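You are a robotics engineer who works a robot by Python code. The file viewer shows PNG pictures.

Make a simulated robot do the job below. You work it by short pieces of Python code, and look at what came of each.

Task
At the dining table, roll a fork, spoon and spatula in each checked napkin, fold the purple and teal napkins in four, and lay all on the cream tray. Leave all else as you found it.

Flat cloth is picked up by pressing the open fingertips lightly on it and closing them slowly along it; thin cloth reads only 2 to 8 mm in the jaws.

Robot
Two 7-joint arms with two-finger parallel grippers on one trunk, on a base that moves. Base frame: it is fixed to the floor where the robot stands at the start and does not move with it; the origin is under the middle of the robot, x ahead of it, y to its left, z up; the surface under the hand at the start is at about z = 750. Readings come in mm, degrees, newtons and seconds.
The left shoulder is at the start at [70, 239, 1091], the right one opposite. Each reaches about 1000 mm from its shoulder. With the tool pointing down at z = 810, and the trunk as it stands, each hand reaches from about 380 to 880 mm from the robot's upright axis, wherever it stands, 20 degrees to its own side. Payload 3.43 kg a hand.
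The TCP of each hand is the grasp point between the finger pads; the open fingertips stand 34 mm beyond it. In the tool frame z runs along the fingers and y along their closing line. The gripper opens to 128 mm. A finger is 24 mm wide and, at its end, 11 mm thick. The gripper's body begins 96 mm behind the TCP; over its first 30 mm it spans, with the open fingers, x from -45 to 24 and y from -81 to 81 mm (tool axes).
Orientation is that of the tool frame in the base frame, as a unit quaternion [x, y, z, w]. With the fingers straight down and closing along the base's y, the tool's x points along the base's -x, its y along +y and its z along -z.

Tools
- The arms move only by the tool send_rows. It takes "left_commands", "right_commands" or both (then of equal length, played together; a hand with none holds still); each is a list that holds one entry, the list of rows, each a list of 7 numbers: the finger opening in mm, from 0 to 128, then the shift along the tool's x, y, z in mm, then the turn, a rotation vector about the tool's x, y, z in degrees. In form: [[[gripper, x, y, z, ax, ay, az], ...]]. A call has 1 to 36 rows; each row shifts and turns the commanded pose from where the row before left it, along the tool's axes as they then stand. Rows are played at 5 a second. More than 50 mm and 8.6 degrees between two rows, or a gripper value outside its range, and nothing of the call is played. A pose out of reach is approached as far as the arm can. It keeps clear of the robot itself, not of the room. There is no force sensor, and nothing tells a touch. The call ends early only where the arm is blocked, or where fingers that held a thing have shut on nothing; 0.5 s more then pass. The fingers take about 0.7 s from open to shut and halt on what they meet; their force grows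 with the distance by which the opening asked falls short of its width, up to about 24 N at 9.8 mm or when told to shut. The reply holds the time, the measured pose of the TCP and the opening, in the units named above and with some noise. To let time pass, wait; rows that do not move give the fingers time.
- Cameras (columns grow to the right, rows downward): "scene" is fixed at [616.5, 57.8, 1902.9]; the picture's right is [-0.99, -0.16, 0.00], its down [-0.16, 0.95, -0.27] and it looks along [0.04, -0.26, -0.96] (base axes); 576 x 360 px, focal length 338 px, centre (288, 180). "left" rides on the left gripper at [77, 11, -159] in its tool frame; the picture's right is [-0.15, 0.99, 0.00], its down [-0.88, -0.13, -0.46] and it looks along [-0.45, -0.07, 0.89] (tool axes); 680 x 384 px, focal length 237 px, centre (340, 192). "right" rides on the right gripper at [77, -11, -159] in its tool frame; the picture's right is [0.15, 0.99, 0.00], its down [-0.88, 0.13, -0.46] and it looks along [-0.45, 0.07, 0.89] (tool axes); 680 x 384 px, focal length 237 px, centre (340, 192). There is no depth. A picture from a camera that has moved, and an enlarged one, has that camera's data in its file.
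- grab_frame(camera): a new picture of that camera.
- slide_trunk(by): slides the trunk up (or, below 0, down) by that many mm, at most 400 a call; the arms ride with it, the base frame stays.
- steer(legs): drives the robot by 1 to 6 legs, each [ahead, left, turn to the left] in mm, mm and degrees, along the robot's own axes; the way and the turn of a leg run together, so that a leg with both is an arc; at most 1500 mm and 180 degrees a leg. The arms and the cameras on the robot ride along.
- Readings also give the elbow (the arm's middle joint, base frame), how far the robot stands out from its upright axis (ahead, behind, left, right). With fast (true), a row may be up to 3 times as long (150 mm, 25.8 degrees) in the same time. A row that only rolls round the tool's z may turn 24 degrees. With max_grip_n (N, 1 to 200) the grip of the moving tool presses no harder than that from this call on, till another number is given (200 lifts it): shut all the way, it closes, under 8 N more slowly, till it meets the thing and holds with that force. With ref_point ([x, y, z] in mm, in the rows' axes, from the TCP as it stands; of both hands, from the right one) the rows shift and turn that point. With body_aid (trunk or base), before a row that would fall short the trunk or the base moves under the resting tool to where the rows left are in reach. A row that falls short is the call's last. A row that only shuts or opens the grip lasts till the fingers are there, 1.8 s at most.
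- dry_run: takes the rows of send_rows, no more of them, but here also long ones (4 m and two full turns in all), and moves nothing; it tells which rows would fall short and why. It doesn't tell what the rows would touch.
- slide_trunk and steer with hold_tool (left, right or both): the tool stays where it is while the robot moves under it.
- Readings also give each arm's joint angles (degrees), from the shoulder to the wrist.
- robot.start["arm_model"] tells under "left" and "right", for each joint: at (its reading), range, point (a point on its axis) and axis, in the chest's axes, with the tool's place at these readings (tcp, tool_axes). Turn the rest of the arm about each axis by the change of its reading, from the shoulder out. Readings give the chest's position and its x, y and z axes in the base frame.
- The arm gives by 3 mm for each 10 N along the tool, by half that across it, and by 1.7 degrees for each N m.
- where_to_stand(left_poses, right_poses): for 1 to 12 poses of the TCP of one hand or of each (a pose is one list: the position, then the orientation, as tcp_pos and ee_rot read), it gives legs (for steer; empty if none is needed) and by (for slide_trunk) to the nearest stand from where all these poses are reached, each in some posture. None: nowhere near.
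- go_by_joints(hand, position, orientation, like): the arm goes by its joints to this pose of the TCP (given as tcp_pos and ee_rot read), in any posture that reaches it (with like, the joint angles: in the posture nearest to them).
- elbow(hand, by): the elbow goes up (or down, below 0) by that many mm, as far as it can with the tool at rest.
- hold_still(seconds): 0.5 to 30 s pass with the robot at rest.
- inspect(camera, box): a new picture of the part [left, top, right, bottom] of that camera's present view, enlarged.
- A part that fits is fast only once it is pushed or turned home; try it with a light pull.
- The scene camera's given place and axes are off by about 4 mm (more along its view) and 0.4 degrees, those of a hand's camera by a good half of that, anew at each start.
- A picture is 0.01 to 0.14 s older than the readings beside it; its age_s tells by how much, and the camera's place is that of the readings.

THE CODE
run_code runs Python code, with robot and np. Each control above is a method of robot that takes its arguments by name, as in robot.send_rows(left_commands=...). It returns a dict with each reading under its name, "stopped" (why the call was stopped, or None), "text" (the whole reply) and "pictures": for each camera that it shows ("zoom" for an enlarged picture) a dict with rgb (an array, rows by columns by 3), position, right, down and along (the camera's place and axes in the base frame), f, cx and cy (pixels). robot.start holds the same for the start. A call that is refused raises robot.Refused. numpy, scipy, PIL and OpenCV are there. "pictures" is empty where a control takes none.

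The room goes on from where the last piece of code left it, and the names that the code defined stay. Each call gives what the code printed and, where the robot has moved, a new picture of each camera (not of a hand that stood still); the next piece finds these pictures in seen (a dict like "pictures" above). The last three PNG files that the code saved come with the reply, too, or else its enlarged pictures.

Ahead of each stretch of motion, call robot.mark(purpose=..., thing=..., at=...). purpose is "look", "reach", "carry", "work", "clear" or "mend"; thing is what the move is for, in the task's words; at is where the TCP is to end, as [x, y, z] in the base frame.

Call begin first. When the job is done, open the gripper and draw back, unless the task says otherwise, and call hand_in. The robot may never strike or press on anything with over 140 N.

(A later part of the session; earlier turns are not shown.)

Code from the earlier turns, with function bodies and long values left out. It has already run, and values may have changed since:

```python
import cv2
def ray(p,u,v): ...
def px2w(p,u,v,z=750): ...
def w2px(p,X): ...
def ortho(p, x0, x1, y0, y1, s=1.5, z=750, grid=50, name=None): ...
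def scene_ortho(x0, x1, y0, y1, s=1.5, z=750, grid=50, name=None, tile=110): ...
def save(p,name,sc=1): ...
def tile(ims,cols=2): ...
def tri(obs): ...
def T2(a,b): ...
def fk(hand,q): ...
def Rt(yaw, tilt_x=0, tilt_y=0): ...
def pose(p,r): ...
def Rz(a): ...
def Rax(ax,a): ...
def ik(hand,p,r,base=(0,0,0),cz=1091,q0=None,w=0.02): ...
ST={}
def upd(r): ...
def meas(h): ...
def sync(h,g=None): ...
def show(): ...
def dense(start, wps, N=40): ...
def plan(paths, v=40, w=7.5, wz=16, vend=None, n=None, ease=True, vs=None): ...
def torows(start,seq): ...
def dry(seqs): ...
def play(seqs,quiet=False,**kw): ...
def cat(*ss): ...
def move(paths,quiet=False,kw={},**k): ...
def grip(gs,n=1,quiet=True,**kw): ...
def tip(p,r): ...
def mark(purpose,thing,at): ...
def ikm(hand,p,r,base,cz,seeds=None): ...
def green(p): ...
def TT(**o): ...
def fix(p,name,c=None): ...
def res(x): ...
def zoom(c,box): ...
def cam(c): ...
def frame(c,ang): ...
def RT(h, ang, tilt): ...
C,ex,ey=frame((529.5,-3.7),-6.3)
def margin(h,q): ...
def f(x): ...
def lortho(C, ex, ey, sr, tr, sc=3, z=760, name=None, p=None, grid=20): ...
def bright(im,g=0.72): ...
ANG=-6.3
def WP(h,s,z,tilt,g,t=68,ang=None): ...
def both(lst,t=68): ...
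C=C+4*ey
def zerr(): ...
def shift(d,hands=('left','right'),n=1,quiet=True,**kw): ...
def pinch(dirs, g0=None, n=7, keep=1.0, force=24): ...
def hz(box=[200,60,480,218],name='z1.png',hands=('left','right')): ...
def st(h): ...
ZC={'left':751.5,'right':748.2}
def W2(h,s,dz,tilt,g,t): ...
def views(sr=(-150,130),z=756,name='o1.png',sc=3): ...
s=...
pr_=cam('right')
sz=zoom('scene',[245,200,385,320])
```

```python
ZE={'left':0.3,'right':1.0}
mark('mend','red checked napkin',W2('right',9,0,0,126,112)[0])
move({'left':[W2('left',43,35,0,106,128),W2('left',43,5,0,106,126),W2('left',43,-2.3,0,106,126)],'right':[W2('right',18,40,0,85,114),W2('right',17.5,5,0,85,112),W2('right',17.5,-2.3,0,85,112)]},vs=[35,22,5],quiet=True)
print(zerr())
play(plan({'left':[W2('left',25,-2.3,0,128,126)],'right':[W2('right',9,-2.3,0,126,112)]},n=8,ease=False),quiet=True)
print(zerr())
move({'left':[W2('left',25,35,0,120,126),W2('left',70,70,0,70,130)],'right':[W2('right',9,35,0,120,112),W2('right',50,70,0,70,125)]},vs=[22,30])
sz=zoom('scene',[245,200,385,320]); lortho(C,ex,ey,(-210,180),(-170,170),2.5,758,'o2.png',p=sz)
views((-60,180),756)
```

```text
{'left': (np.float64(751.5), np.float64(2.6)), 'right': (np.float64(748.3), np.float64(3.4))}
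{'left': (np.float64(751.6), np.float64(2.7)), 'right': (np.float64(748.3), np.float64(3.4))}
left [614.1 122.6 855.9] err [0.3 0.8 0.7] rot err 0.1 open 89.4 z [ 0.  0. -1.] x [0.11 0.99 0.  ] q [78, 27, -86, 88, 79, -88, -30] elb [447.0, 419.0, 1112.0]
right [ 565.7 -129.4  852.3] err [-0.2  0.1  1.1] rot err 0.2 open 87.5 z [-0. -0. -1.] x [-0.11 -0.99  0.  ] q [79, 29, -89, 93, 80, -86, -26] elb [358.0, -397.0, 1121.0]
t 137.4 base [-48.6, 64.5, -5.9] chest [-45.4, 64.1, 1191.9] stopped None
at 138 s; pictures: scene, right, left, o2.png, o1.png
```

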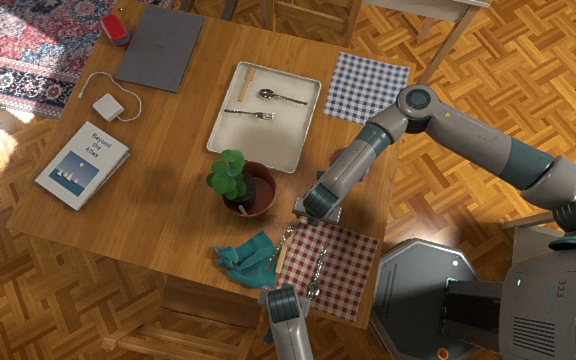

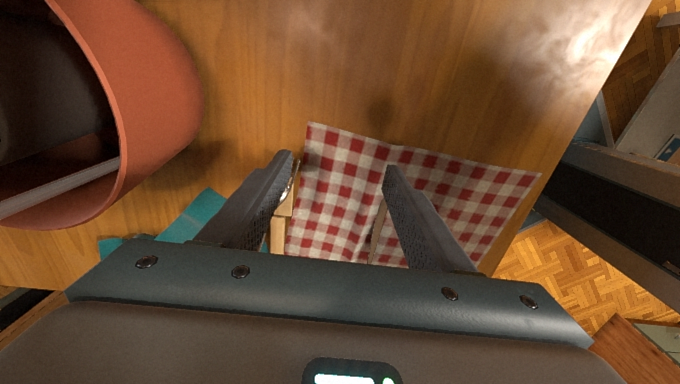

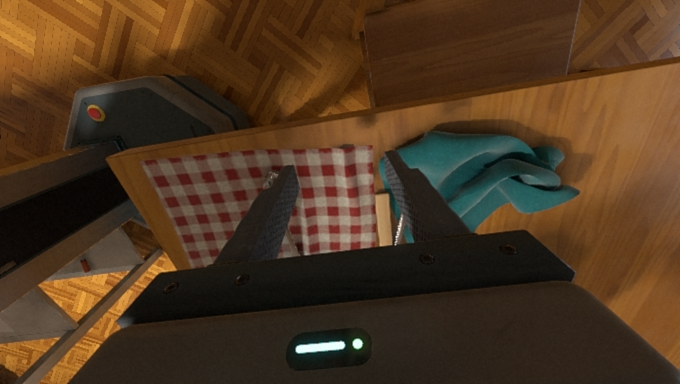

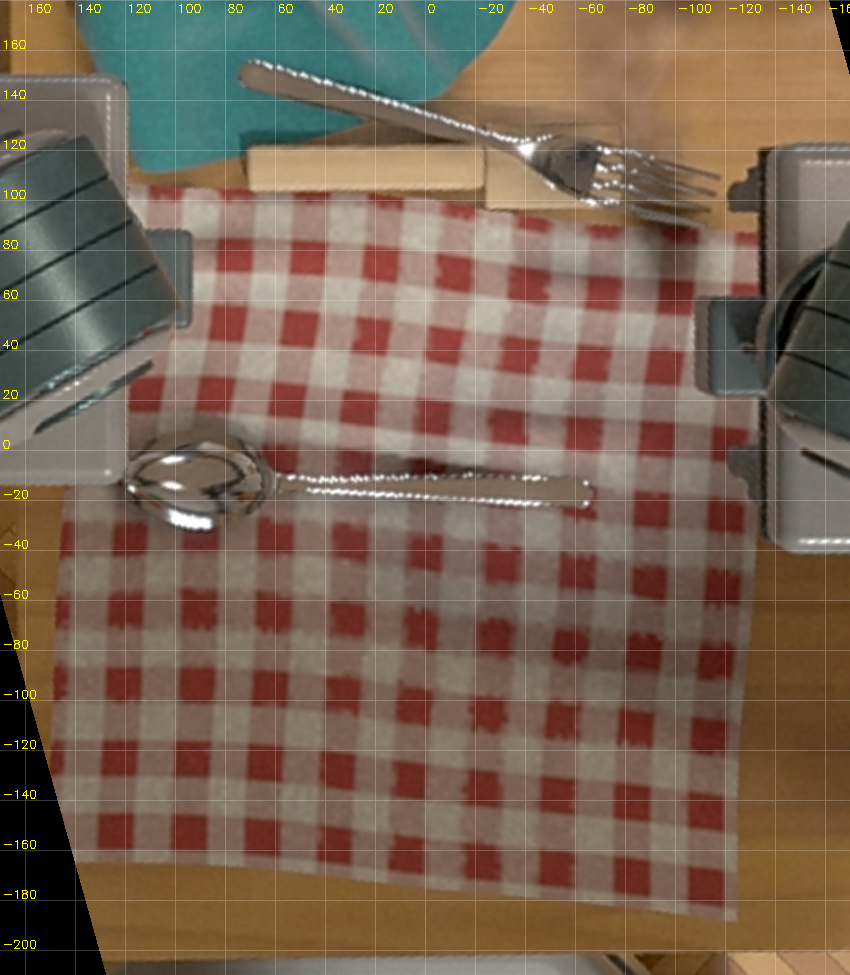

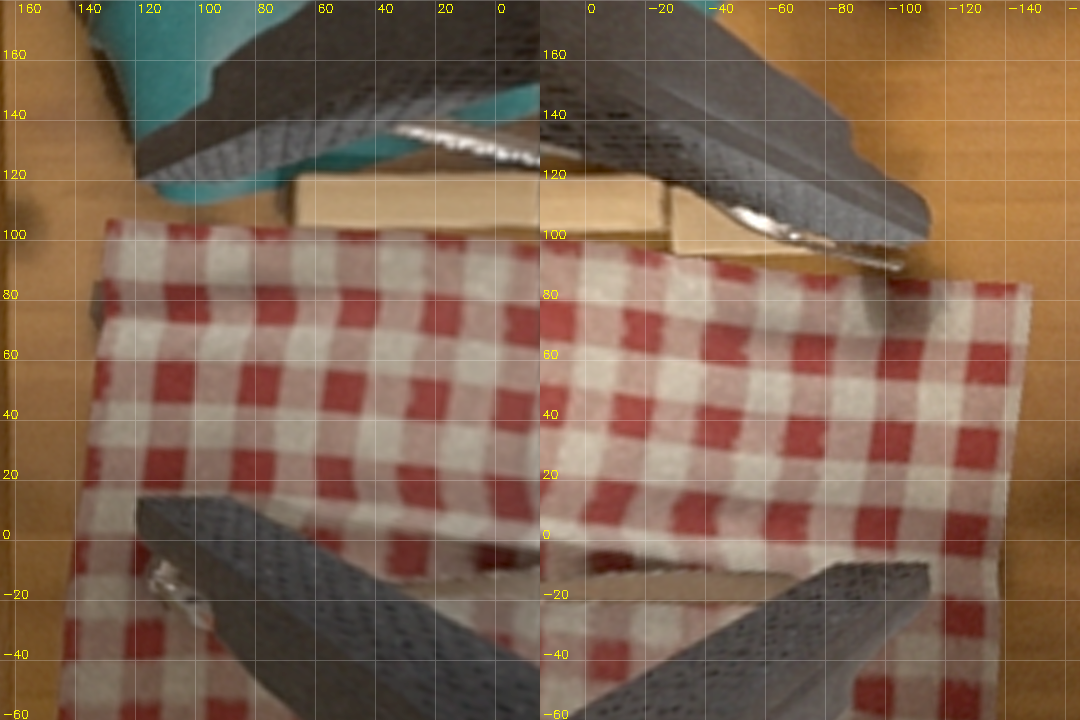

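```python
def P3(s,t,z): return C+s*ex+t*ey+np.array([0,0,z])
def PW(h,s,t,dz,g,ang=None,tilt=0):
    Rr=RT(h,ANG if ang is None else ang,tilt); return (tip(P3(s,t,ZC[h]-ZE[h]+dz),Rr),Rr,g)
mark('mend','fork',PW('left',126,-22,11,20)[0])
move({'left':[PW('left',100,60,75,40,-14),PW('left',126,-22,45,22,-21.5)],'right':[PW('right',50,-165,75,50),PW('right',50,-195,75,36)]},v=35)
pl=cam('left'); lortho(C,ex,ey,(60,180),(-130,100),4.5,764,'o1.png',p=pl,grid=10);
```

```text
left [653.1 -34.9 830.3] err [0.3 0.5 0.1] rot err 0.4 open 29.4 z [-0.    0.01 -1.  ] x [0.37 0.93 0.01] q [78, 3, -88, 59, 79, -85, -50] elb [461.0, 244.0, 1105.0]
right [ 558.1 -199.2  856.8] err [-0.1 -0.2  0.6] rot err 0.3 open 37.6 z [ 0.  0. -1.] x [-0.11 -0.99 -0.  ] q [80, 37, -90, 95, 81, -85, -31] elb [325.0, -447.0, 1130.0]
t 139.8 base [-48.6, 64.6, -5.9] chest [-45.5, 63.2, 1192.3] stopped None
at 140 s; pictures: scene, right, left, o1.png
```

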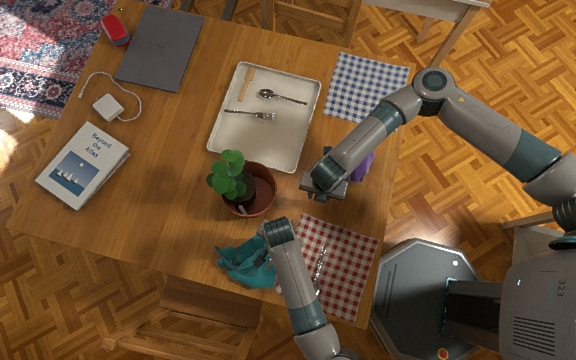

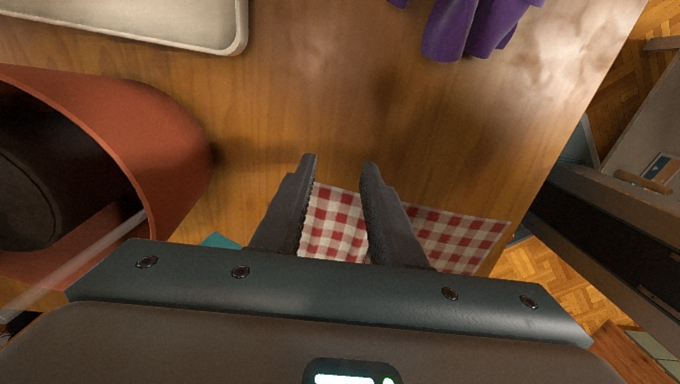

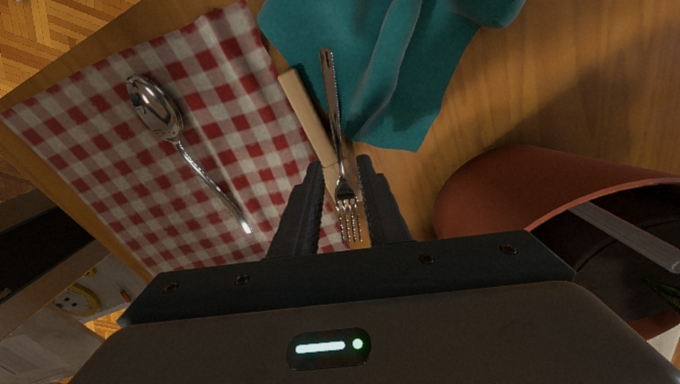

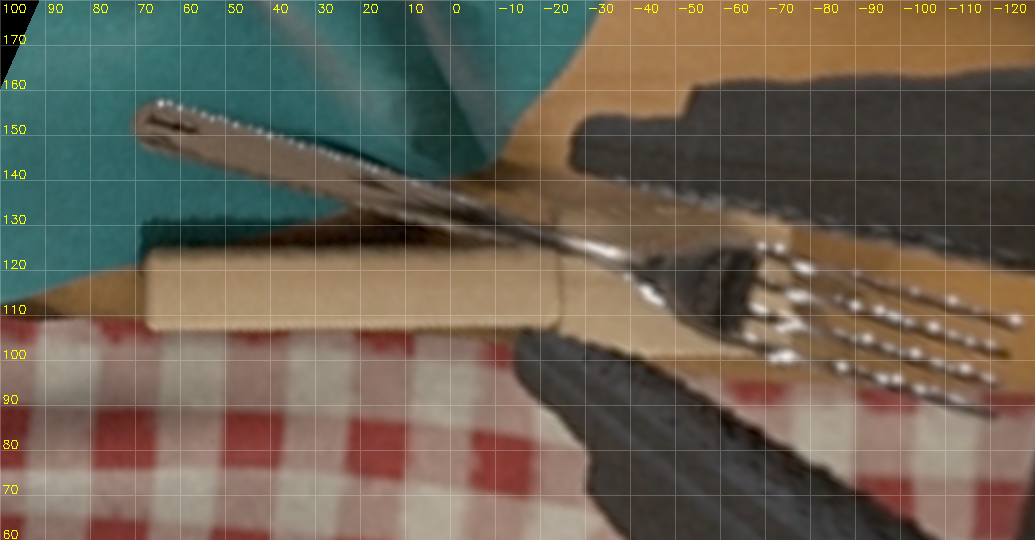

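```python
move({'left':[PW('left',127,-22,18,20,-22.3),PW('left',127,-22,9.5,19,-22.3)]},vs=[20,8],quiet=True)
grip({'left':0},n=4,max_grip_n=12); print(ST['left_opening'],zerr())
assert 3<ST['left_opening']<10
move({'left':[PW('left',124,-22,45,0,-22),PW('left',30,-22,50,0,-12),PW('left',7,-22,22,0,-10.2),PW('left',7,-22,8,0,-10.2)]},vs=[22,35,22,8],quiet=True)
grip({'left':15},n=2); print(zerr())
move({'left':[PW('left',7,-22,45,18,-10.2),PW('left',60,80,50,36,-10.5),PW('left',76,122,30,38,-10.8)],'right':[PW('right',55,-190,75,36),PW('right',90,-90,70,34),PW('right',113,-5,40,32)]},vs=[25,35,30])
pr_=cam('right'); a=lortho(C,ex,ey,(-60,160),(-150,100),3,757,p=pr_,grid=10)
sz=zoom('scene',[245,200,385,320]); b=lortho(C,ex,ey,(-60,160),(-150,150),3,758,p=sz); save(a,'o1.png'); save(b,'o2.png')
```

```text
6.9 {'left': (np.float64(760.8), np.float64(0.1)), 'right': (np.float64(822.7), np.float64(0.5))}
{'left': (np.float64(759.5), np.float64(0.3)), 'right': (np.float64(822.7), np.float64(0.5))}
left [619.3 113.8 815.2] err [0.4 0.6 0. ] rot err 0.1 open 38.9 z [ 0.  0. -1.] x [0.19 0.98 0.  ] q [76, 25, -88, 84, 77, -85, -35] elb [447.0, 405.0, 1093.0]
right [641.8 -16.2 822.6] err [0.1 0.9 1.4] rot err 0.2 open 31.7 z [ 0.  0. -1.] x [-0.11 -0.99 -0.  ] q [78, 9, -90, 67, 80, -84, -32] elb [406.0, -261.0, 1104.0]
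t 150.3 base [-48.6, 64.5, -5.9] chest [-45.1, 64.6, 1191.7] stopped None
at 150 s; pictures: scene, right, left, o1.png, o2.png
```

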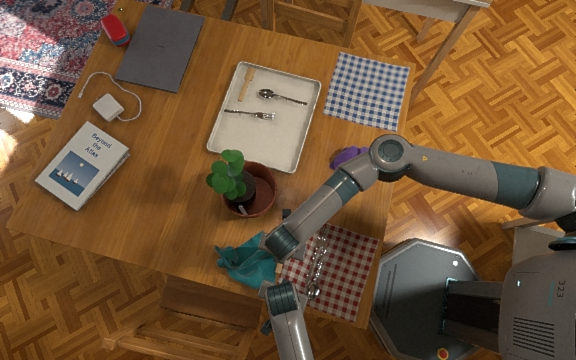

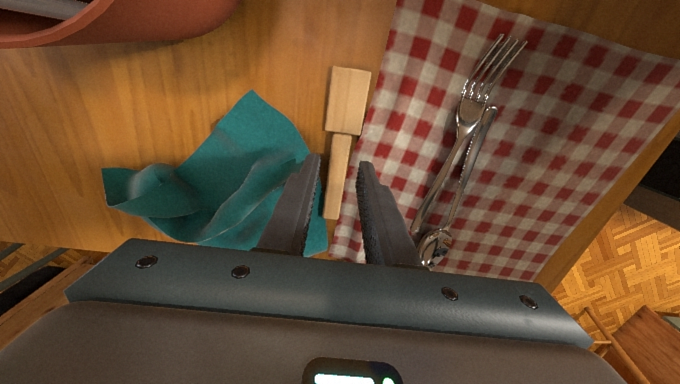

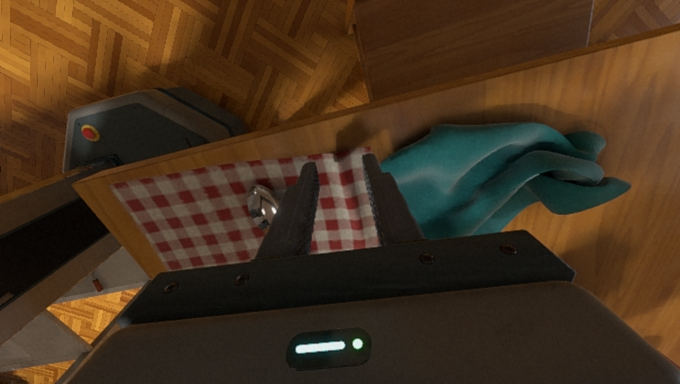

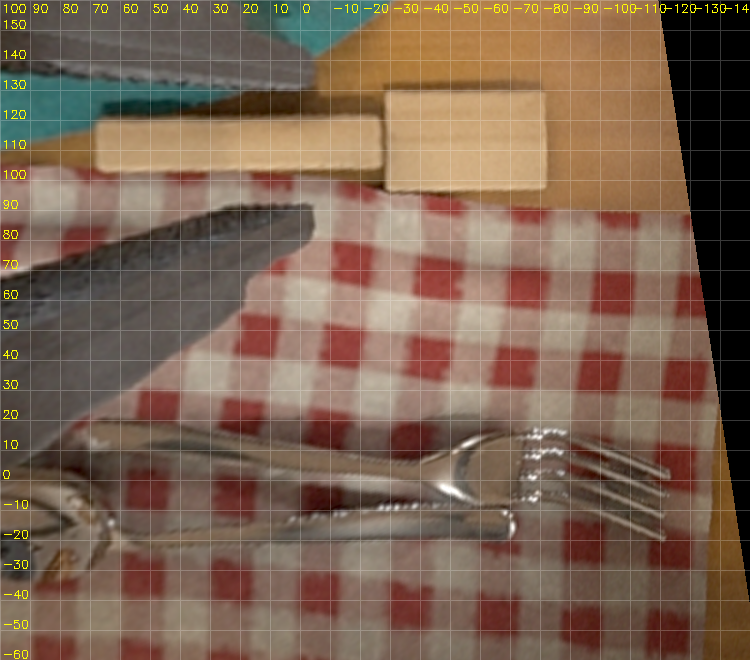

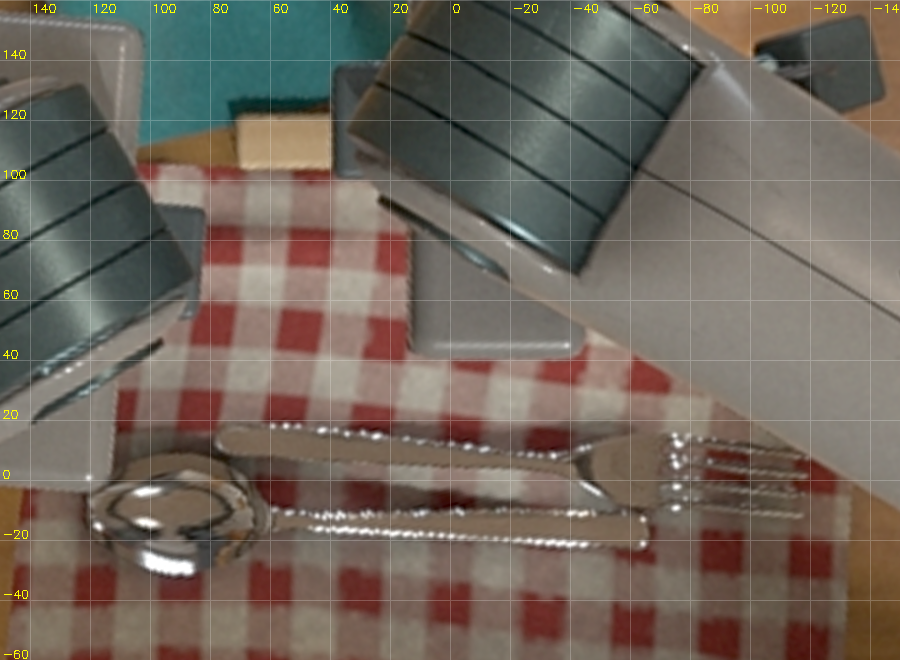

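```python
mark('mend','spatula',PW('right',-3,-11,17.5,0)[0])
move({'right':[PW('right',112.6,-3,14,30),PW('right',112.6,-3,3.2,29)]},vs=[20,8],quiet=True)
grip({'right':8},n=5,max_grip_n=8); print(ST['right_opening'],zerr())
assert 14<ST['right_opening']<20
sp=zoom('right',[230,0,450,230])
move({'right':[PW('right',110,-3,40,8),PW('right',20,-9,48,8),PW('right',-3,-11,32,8),PW('right',-3,-11,18,8)]},vs=[22,35,22,8],quiet=True)
grip({'right':28},n=2)
A2=-10.8
mark('work','red checked napkin',PW('right',-24,-119,33,0,A2,45)[0])
s1=plan({'right':[PW('right',-3,-11,44,30),PW('right',45,-95,44,38,-9),PW('right',58,-119,16,38,A2),PW('right',58,-119,3,38,A2),PW('right',58,-119,-2.2,38,A2)],
         'left':[PW('left',76,121,28,38,A2),PW('left',76,118,22,38,A2),PW('left',76,116,14,38,A2),PW('left',76,116,3,38,A2),PW('left',76,116,-2.2,38,A2)]},vs=[25,45,30,12,5])
s2={h:[(s1[h][-1][0],s1[h][-1][1],g) for g in (38,34,30,26,22,18,14,9,4,0,0)] for h in s1}
play(cat(s1,s2),max_grip_n=12); print(zerr())
if min(ST['left_opening'],ST['right_opening'])>0.8:
    play(plan({'left':[PW('left',69,116,20,0,A2,5),PW('left',48,114,39,0,A2,18),PW('left',18,111,42,0,A2,33),PW('left',-6,109,35,0,A2,45)],
           'right':[PW('right',51,-119,20,0,A2,5),PW('right',30,-121,39,0,A2,18),PW('right',0,-124,42,0,A2,33),PW('right',-24,-126,35,0,A2,45)]},v=14))
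sz=zoom('scene',[245,200,385,320]); lortho(C,ex,ey,(-210,140),(-170,170),2.5,765,'o2.png',p=sz); save(sp,'z1.png')
```

```text
17.5 {'left': (np.float64(781.3), np.float64(0.1)), 'right': (np.float64(751.5), np.float64(1.1))}
left [618.4 107.4 785.7] err [0.2 0.2 2.7] rot err 0.3 open 2.3 z [ 0.  0. -1.] x [0.19 0.98 0.  ] q [74, 24, -90, 82, 76, -82, -35] elb [445.0, 396.0, 1080.0]
right [ 574.7 -123.6  782.2] err [0.2 0.8 3.2] rot err 0.4 open 7.3 z [-0.    0.01 -1.  ] x [-0.18 -0.98 -0.01] q [75, 26, -92, 87, 77, -80, -24] elb [359.0, -380.0, 1086.0]
t 161.5 base [-48.6, 64.5, -5.9] chest [-46.5, 64.1, 1191.5] stopped None
{'left': (np.float64(751.7), np.float64(2.7)), 'right': (np.float64(748.2), np.float64(3.2))}
left [513.2 114.8 809.6] err [ 0.9  1.  -0.6] rot err 0.2 open 2.3 z [ 0.69 -0.13 -0.71] x [0.18 0.98 0.  ] q [64, 35, -100, 128, 13, -88, 6] elb [395.0, 477.0, 1027.0]
right [ 468.6 -117.5  807.5] err [-0.   0.3  1.3] rot err 0.4 open 7.3 z [ 0.7  -0.13 -0.71] x [-0.18 -0.98 -0.  ] q [68, 32, -106, 131, 14, -97, 18] elb [317.0, -419.0, 1040.0]
t 165.2 base [-48.6, 64.5, -5.9] chest [-46.8, 64.4, 1192.9] stopped None
at 165 s; pictures: scene, right, left, o2.png, z1.png
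```

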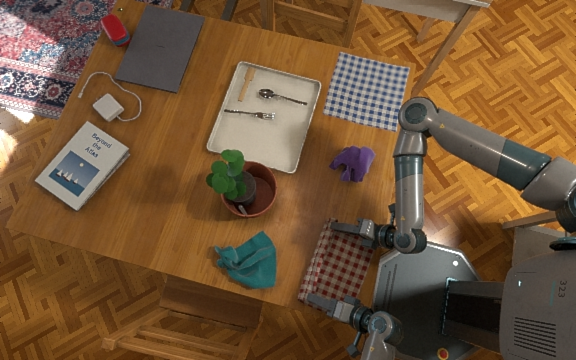

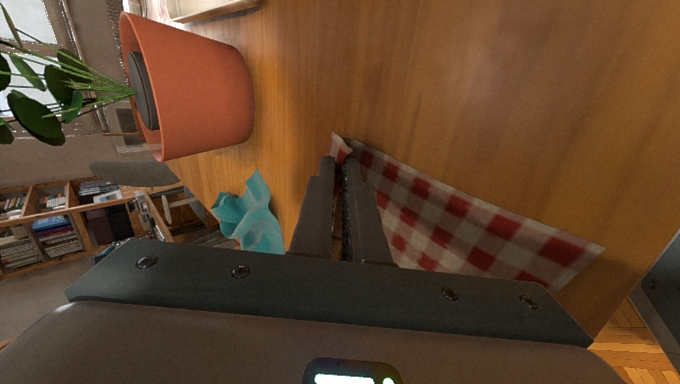

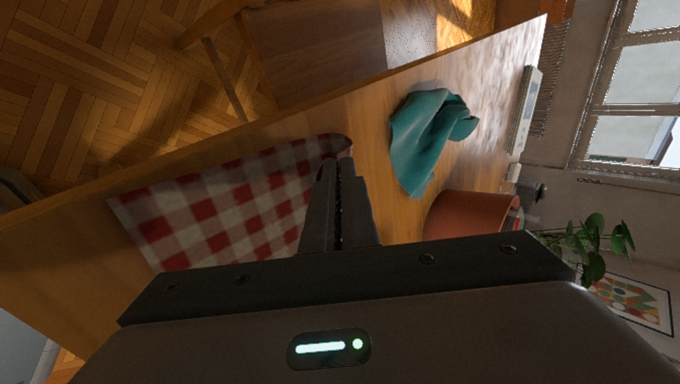

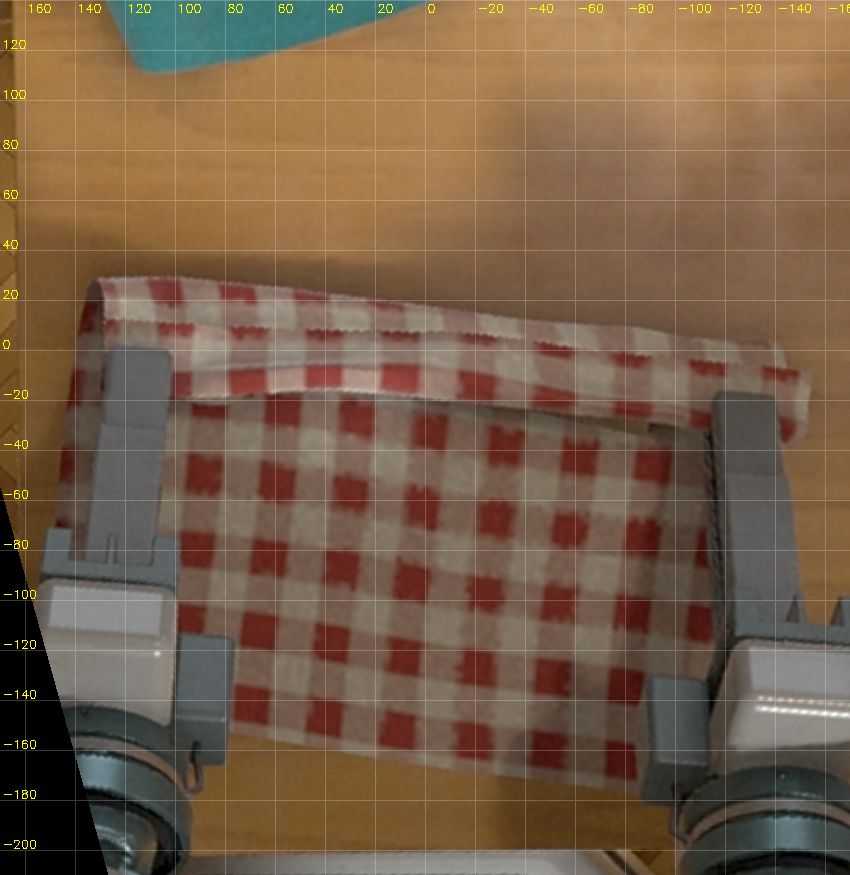

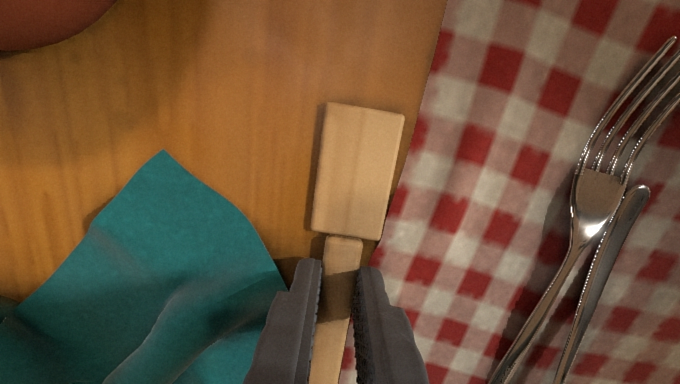

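```python
move({'left':[PW('left',-15,108,27,0,A2,45)],'right':[PW('right',-33,-127,27,0,A2,45)]},v=7,quiet=True)
mark('clear','red checked napkin',PW('right',-75,-120,75,40,A2,35)[0])
grip({'left':26,'right':30},n=2)
move({'left':[PW('left',-45,106,45,34,A2,45),PW('left',-70,100,75,50,A2,35)],'right':[PW('right',-63,-129,45,34,A2,45),PW('right',-85,-125,75,50,A2,35)]},v=20)
# new napkin frame
C,ex,ey=frame(P3(-5,-3,0)[:2],A2); ANG=A2
sz=zoom('scene',[265,205,385,320]); lortho(C,ex,ey,(-190,80),(-170,170),3,768,'o2.png',p=sz)
hz([140,40,540,266])
```

```text
left [452.1 111.9 854.2] err [-0.1  0.9  0.1] rot err 0.2 open 50.2 z [ 0.56 -0.11 -0.82] x [0.19 0.98 0.  ] q [67, 33, -94, 138, 30, -99, 6] elb [410.0, 462.0, 1043.0]
right [ 411.9 -110.9  851.3] err [-0.7  0.1  1.2] rot err 0.2 open 49.8 z [ 0.56 -0.1  -0.82] x [-0.18 -0.98 -0.  ] q [70, 33, -100, 141, 31, -104, 20] elb [325.0, -420.0, 1059.0]
t 168.8 base [-48.6, 64.5, -5.9] chest [-46.9, 64.3, 1192.4] stopped None
at 169 s; pictures: scene, right, left, o2.png, z1.png
```

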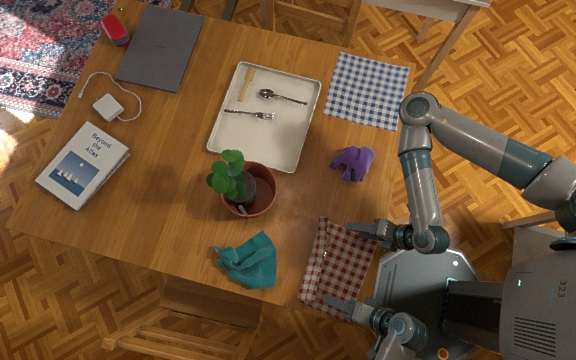

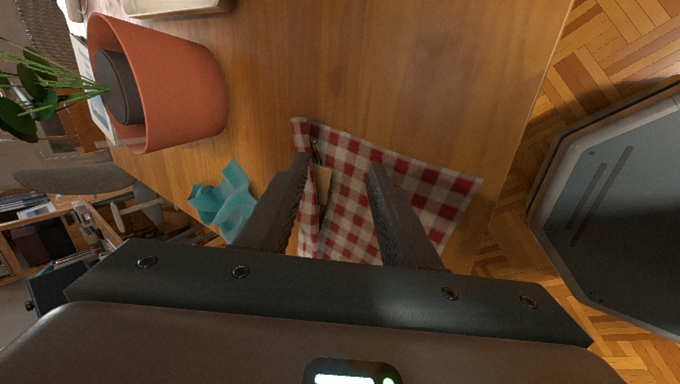

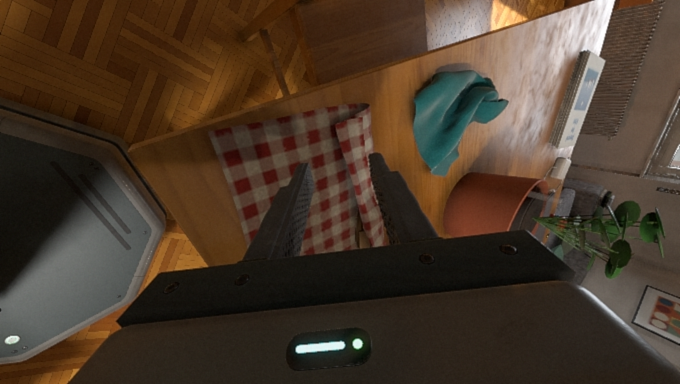

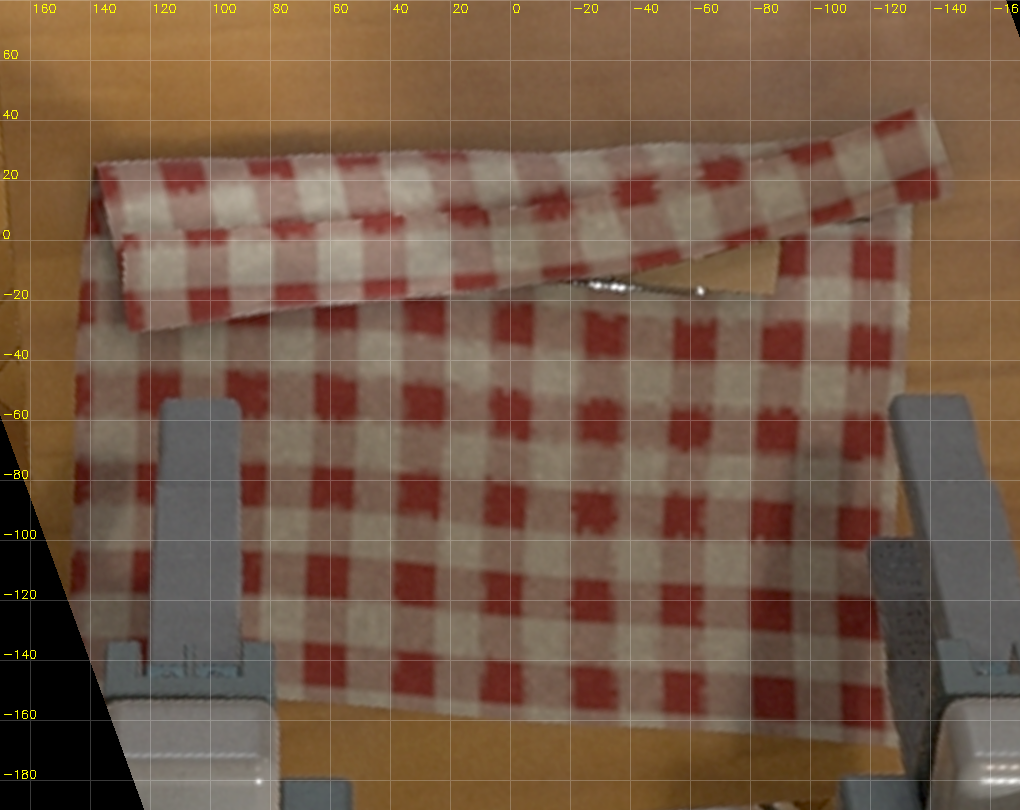

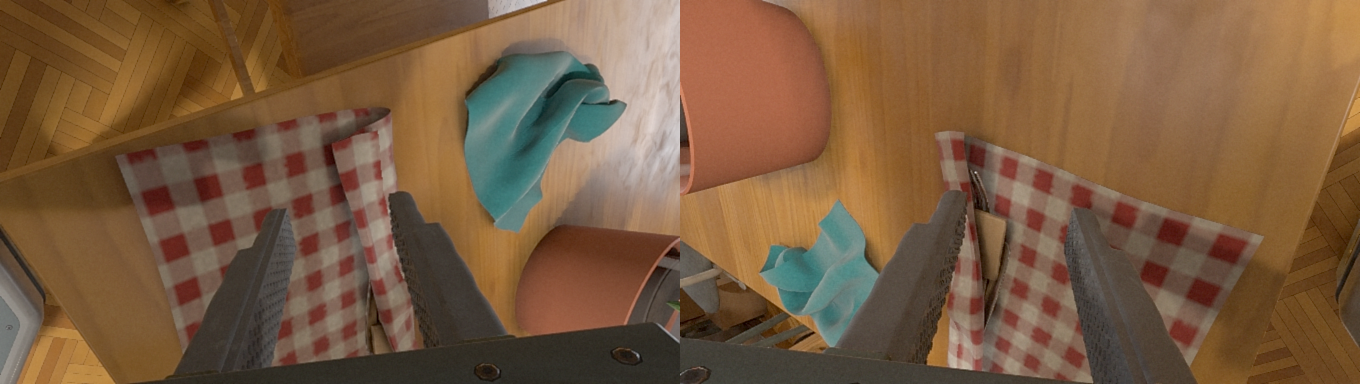

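```python
pl=zoom('left',[280,80,440,260]); pr_=zoom('right',[240,100,400,270]); sz=zoom('scene',[285,210,355,315])
def up(p,k=2): return cv2.resize(bright(p['rgb']),None,fx=k,fy=k,interpolation=cv2.INTER_CUBIC)
save(up(pl),'z1.png'); save(up(pr_),'z2.png'); save(up(sz),'z3.png')
def loc(X): q=np.array(X)-C; return np.array([q@ex,q@ey,q[2]-750]).round(1)
```

```text
at 169 s; pictures: z1.png, z2.png, z3.png
```

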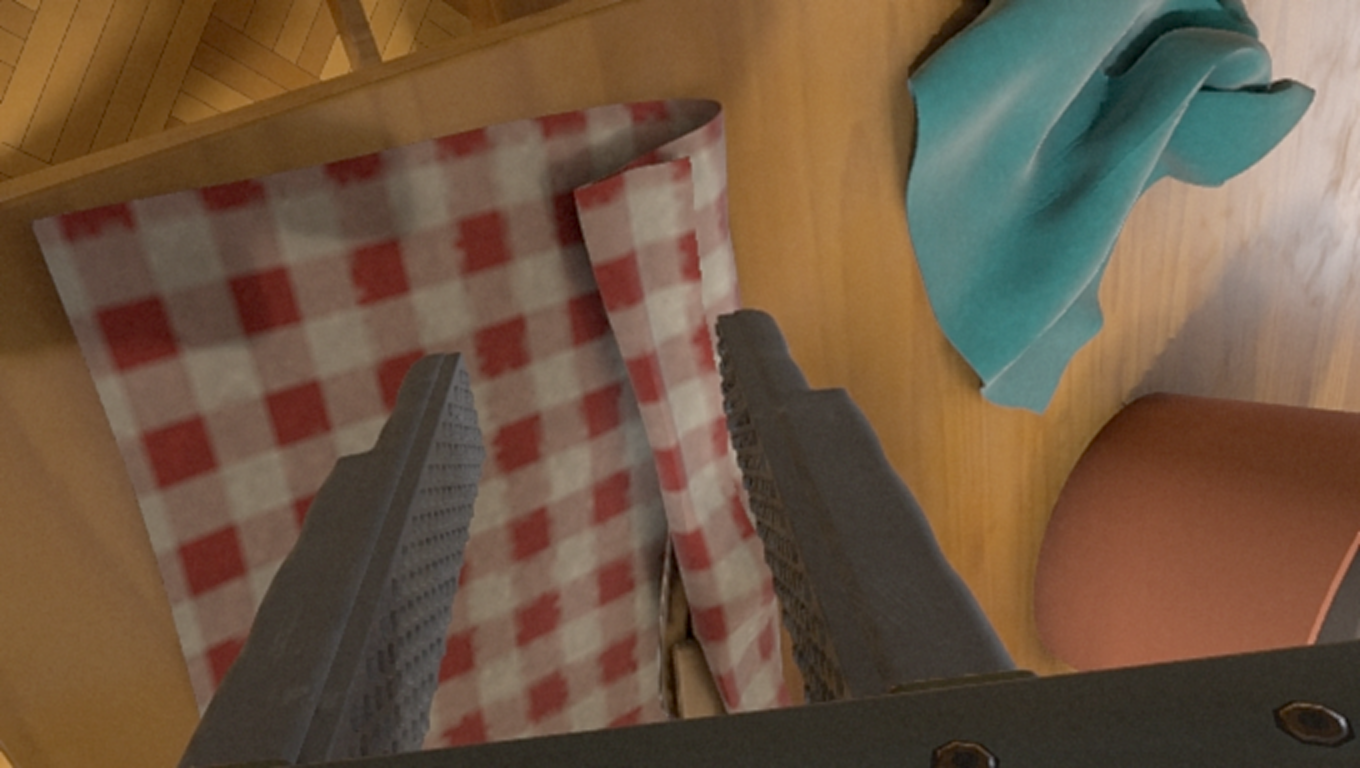

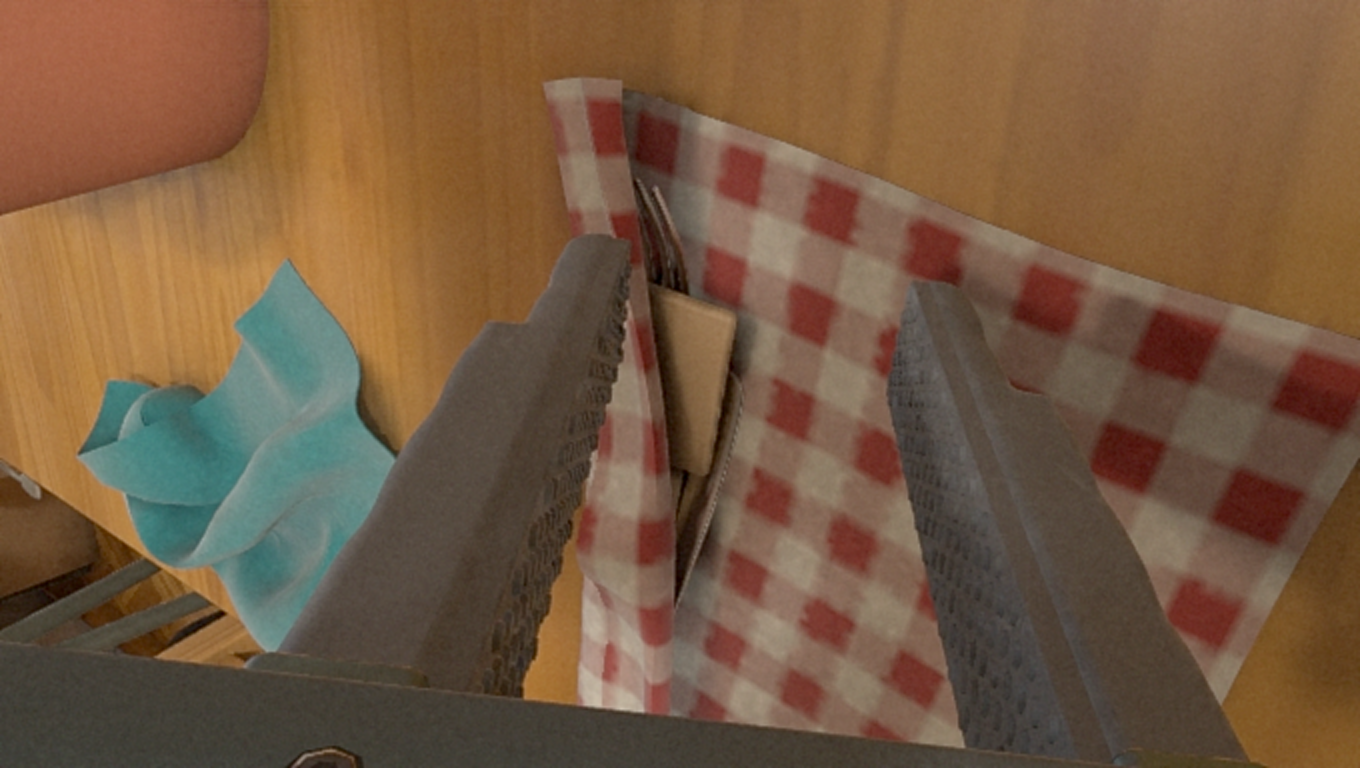

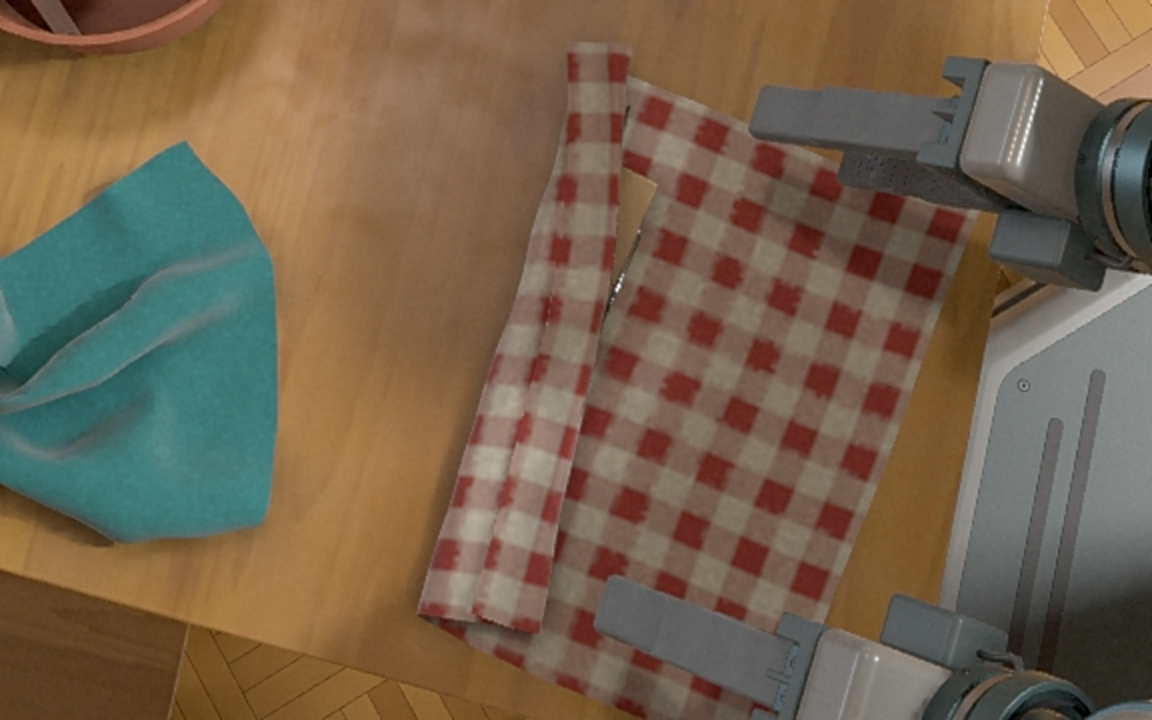

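```python
for n,o in {'L apex':[(pl,575,190),(sz,540,632)],'L edge':[(pl,690,157),(sz,474,617)],'L far':[(pl,721,105),(sz,418,612)],'R apex':[(pr_,621,80),(sz,632,48)],'R edge':[(pr_,543,84),(sz,569,44)],'blade':[(pr_,737,315),(sz,657,183)]}.items():
    X,e=tri([(p,u/2,v/2) for p,u,v in o]); print(n,loc(X),e)
for u,v in [(650,400),(672,560),(675,700)]: print('apex ray',[loc(px2w(pr_,u/2,v/2,z)) for z in (772,780,788)])
```

```text
L apex [-31.2 125.   16.4] [1.2 1.2]
L edge [1.000e-01 1.279e+02 2.590e+01] [2.1 2.1]
L far [ 24.5 135.9  11.4] [1.8 1.8]
R apex [  15.2 -148.2   20. ] [1.3 1.3]
R edge [  45.  -140.1   17.6] [1.5 1.5]
blade [-18.5 -91.4   2.3] [0.6 0.6]
apex ray [array([ -6.5, -66.7,  22. ]), array([-12.8, -71.9,  30. ]), array([-19., -77.,  38.])]
apex ray [array([-21.2, -19.8,  22. ]), array([-26.9, -26.8,  30. ]), array([-32.6, -33.7,  38. ])]
apex ray [array([-29.4,  28.9,  22. ]), array([-34.8,  20.2,  30. ]), array([-40.2,  11.4,  38. ])]
at 169 s; pictures: none, as the robot has not moved
```

```python
def PW(h,s,t,dz,g,tilt=0,ang=None):
    Rr=RT(h,ANG if ang is None else ang,tilt); return (tip(P3(s,t,ZC[h]-ZE[h]+dz),Rr),Rr,g)
mark('work','red checked napkin',PW('right',-38,-85,10,0)[0])
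move({'left':[PW('left',-10,112,65,20,15),PW('left',28,116,42,0,0),PW('left',28,116,21,0,0)],'right':[PW('right',-10,-100,65,20,15),PW('right',56,-85,42,0,0),PW('right',58,-85,13,0,0)]},vs=[35,35,15])
def hz2(name='z1.png',box=[200,40,480,230]):
    save(tile([bright(zoom(h,box)['rgb']) for h in('left','right')]),name)
hz2()
```

```text
left [575.3 107.6 806.1] err [ 1.4  1.1 -0.1] rot err 0.2 open 0.0 z [-0.  0. -1.] x [ 0.19  0.98 -0.  ] q [73, 26, -87, 93, 74, -86, -29] elb [438.0, 418.0, 1076.0]
right [565.8 -96.1 794.9] err [0.1 0.4 0.7] rot err 0.4 open 0.0 z [-0.  0. -1.] x [-0.19 -0.98 -0.  ] q [74, 24, -89, 89, 75, -84, -20] elb [364.0, -367.0, 1079.0]
t 171.1 base [-48.6, 64.5, -5.9] chest [-45.4, 64.3, 1191.7] stopped None
at 171 s; pictures: scene, right, left, z1.png
```

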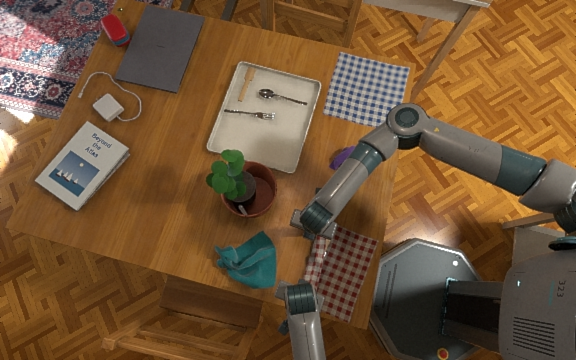

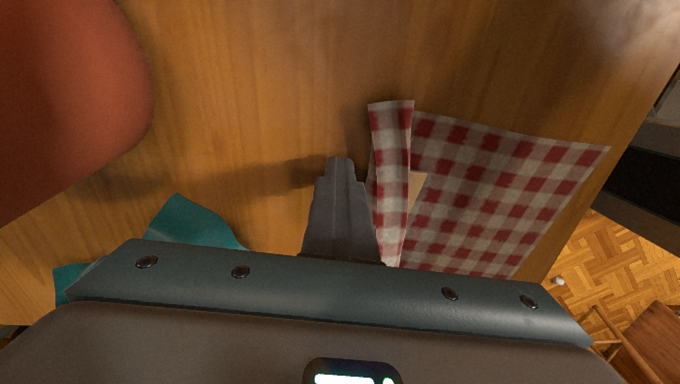

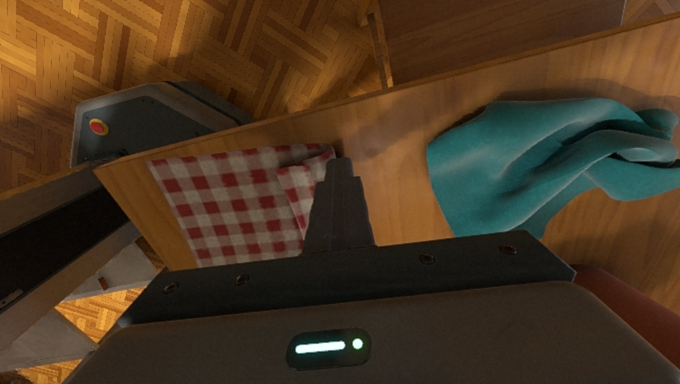

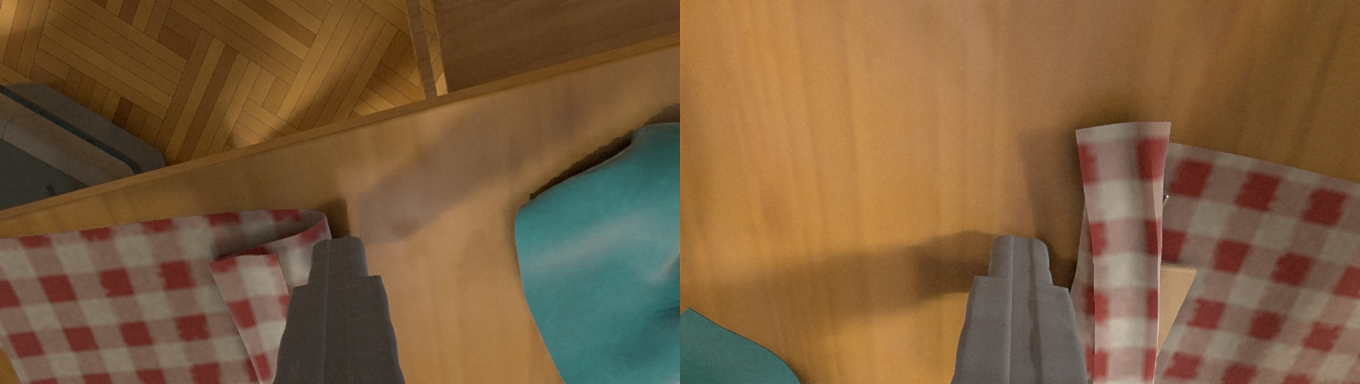

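```python
move({'left':[PW('left',16,116,20,0),PW('left',6,116,23,0),PW('left',-5,116,31,0)],'right':[PW('right',40,-85,14,0),PW('right',24,-85,20,0),PW('right',8,-85,27,0)]},v=7)
hz2()
sz=zoom('scene',[265,205,385,320]); lortho(C,ex,ey,(-190,80),(-170,170),3,772,'o2.png',p=sz);
```

```text
left [542.8 113.7 816.1] err [ 1.3  1.  -0.1] rot err 0.2 open 0.0 z [-0.  0. -1.] x [ 0.19  0.98 -0.  ] q [72, 29, -86, 100, 74, -88, -24] elb [433.0, 435.0, 1076.0]
right [516.4 -87.3 808.8] err [-0.2 -0.1  0.6] rot err 0.2 open 0.0 z [-0.  0. -1.] x [-0.19 -0.98 -0.  ] q [73, 27, -89, 100, 74, -86, -12] elb [354.0, -385.0, 1079.0]
t 173.3 base [-48.6, 64.5, -5.9] chest [-45.8, 64.2, 1191.7] stopped None
at 174 s; pictures: scene, right, left, z1.png, o2.png
```

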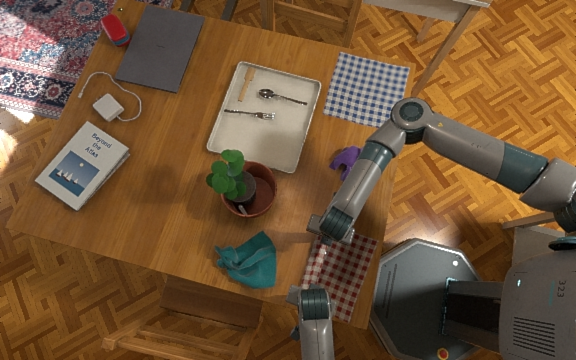

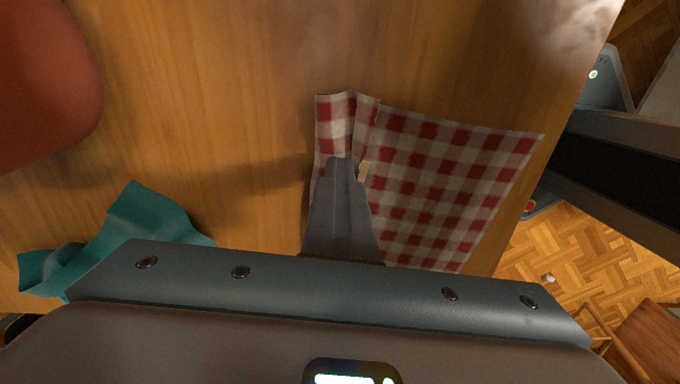

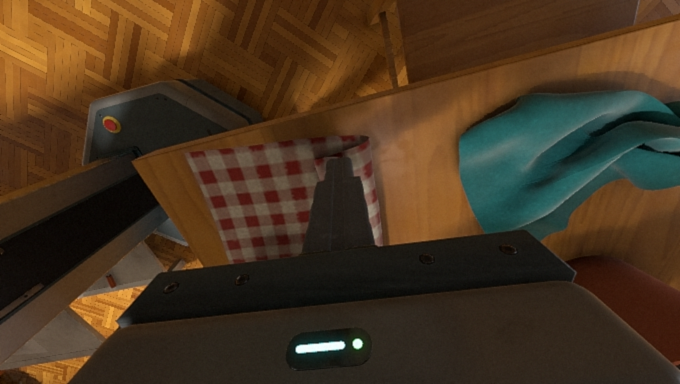

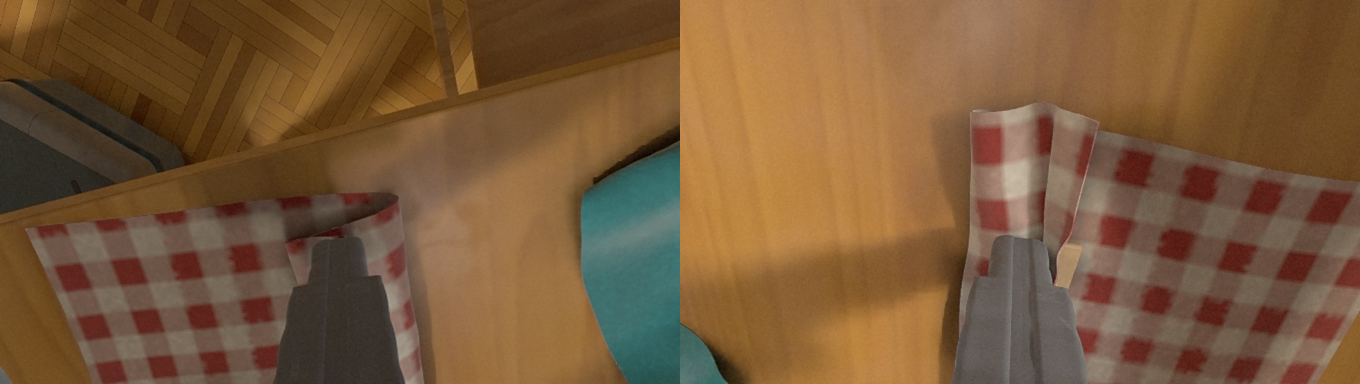

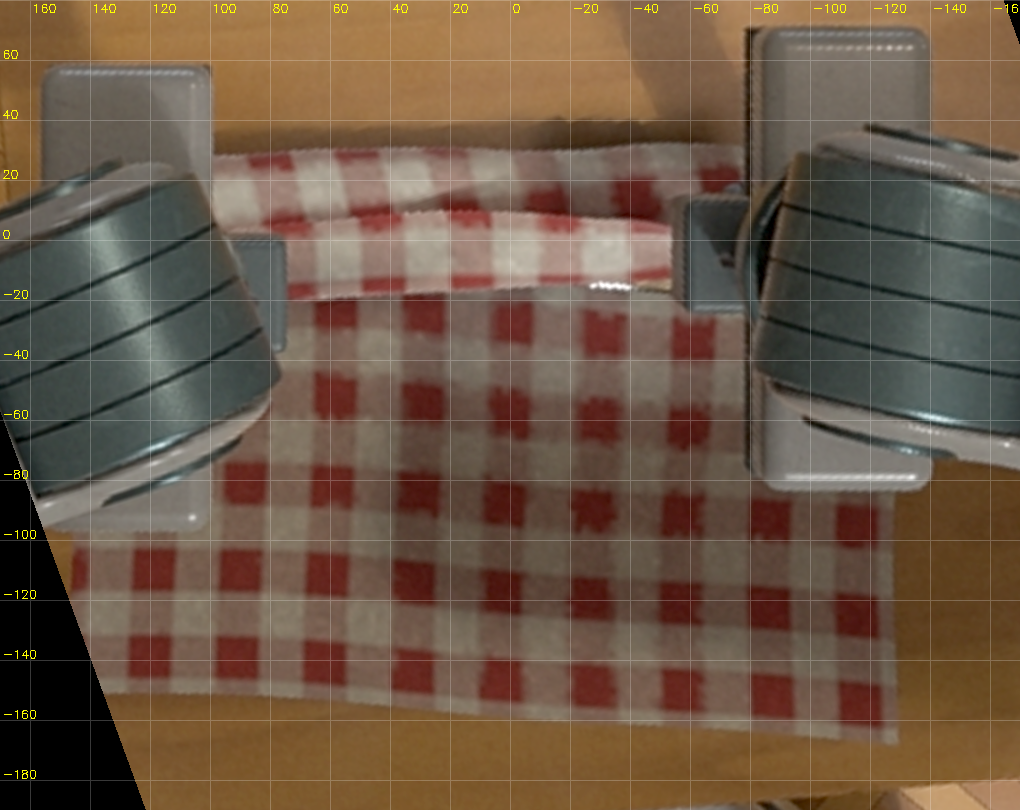

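```python
move({'left':[PW('left',10,122,34,0),PW('left',22,128,30,0),PW('left',22,130,24,0)],'right':[PW('right',-10,-80,27,0),PW('right',-22,-55,25,0),PW('right',-24,-5,25,0)]},v=10)
hz2()
sz=zoom('scene',[265,205,385,320]); lortho(C,ex,ey,(-190,80),(-170,170),3,772,'o2.png',p=sz);
```

```text
left [571.4 122.6 809.1] err [ 0.8  1.2 -0.1] rot err 0.1 open 0.0 z [-0. -0. -1.] x [ 0.19  0.98 -0.  ] q [72, 29, -86, 95, 74, -87, -29] elb [433.0, 432.0, 1076.0]
right [499.8  -2.4 807.2] err [-0.3  0.2  1. ] rot err 0.2 open 0.0 z [ 0.  0. -1.] x [-0.19 -0.98 -0.  ] q [73, 18, -90, 99, 73, -87, -4] elb [381.0, -321.0, 1070.0]
t 176.3 base [-48.6, 64.5, -5.9] chest [-45.7, 64.6, 1192.8] stopped None
at 176 s; pictures: scene, right, left, z1.png, o2.png
```

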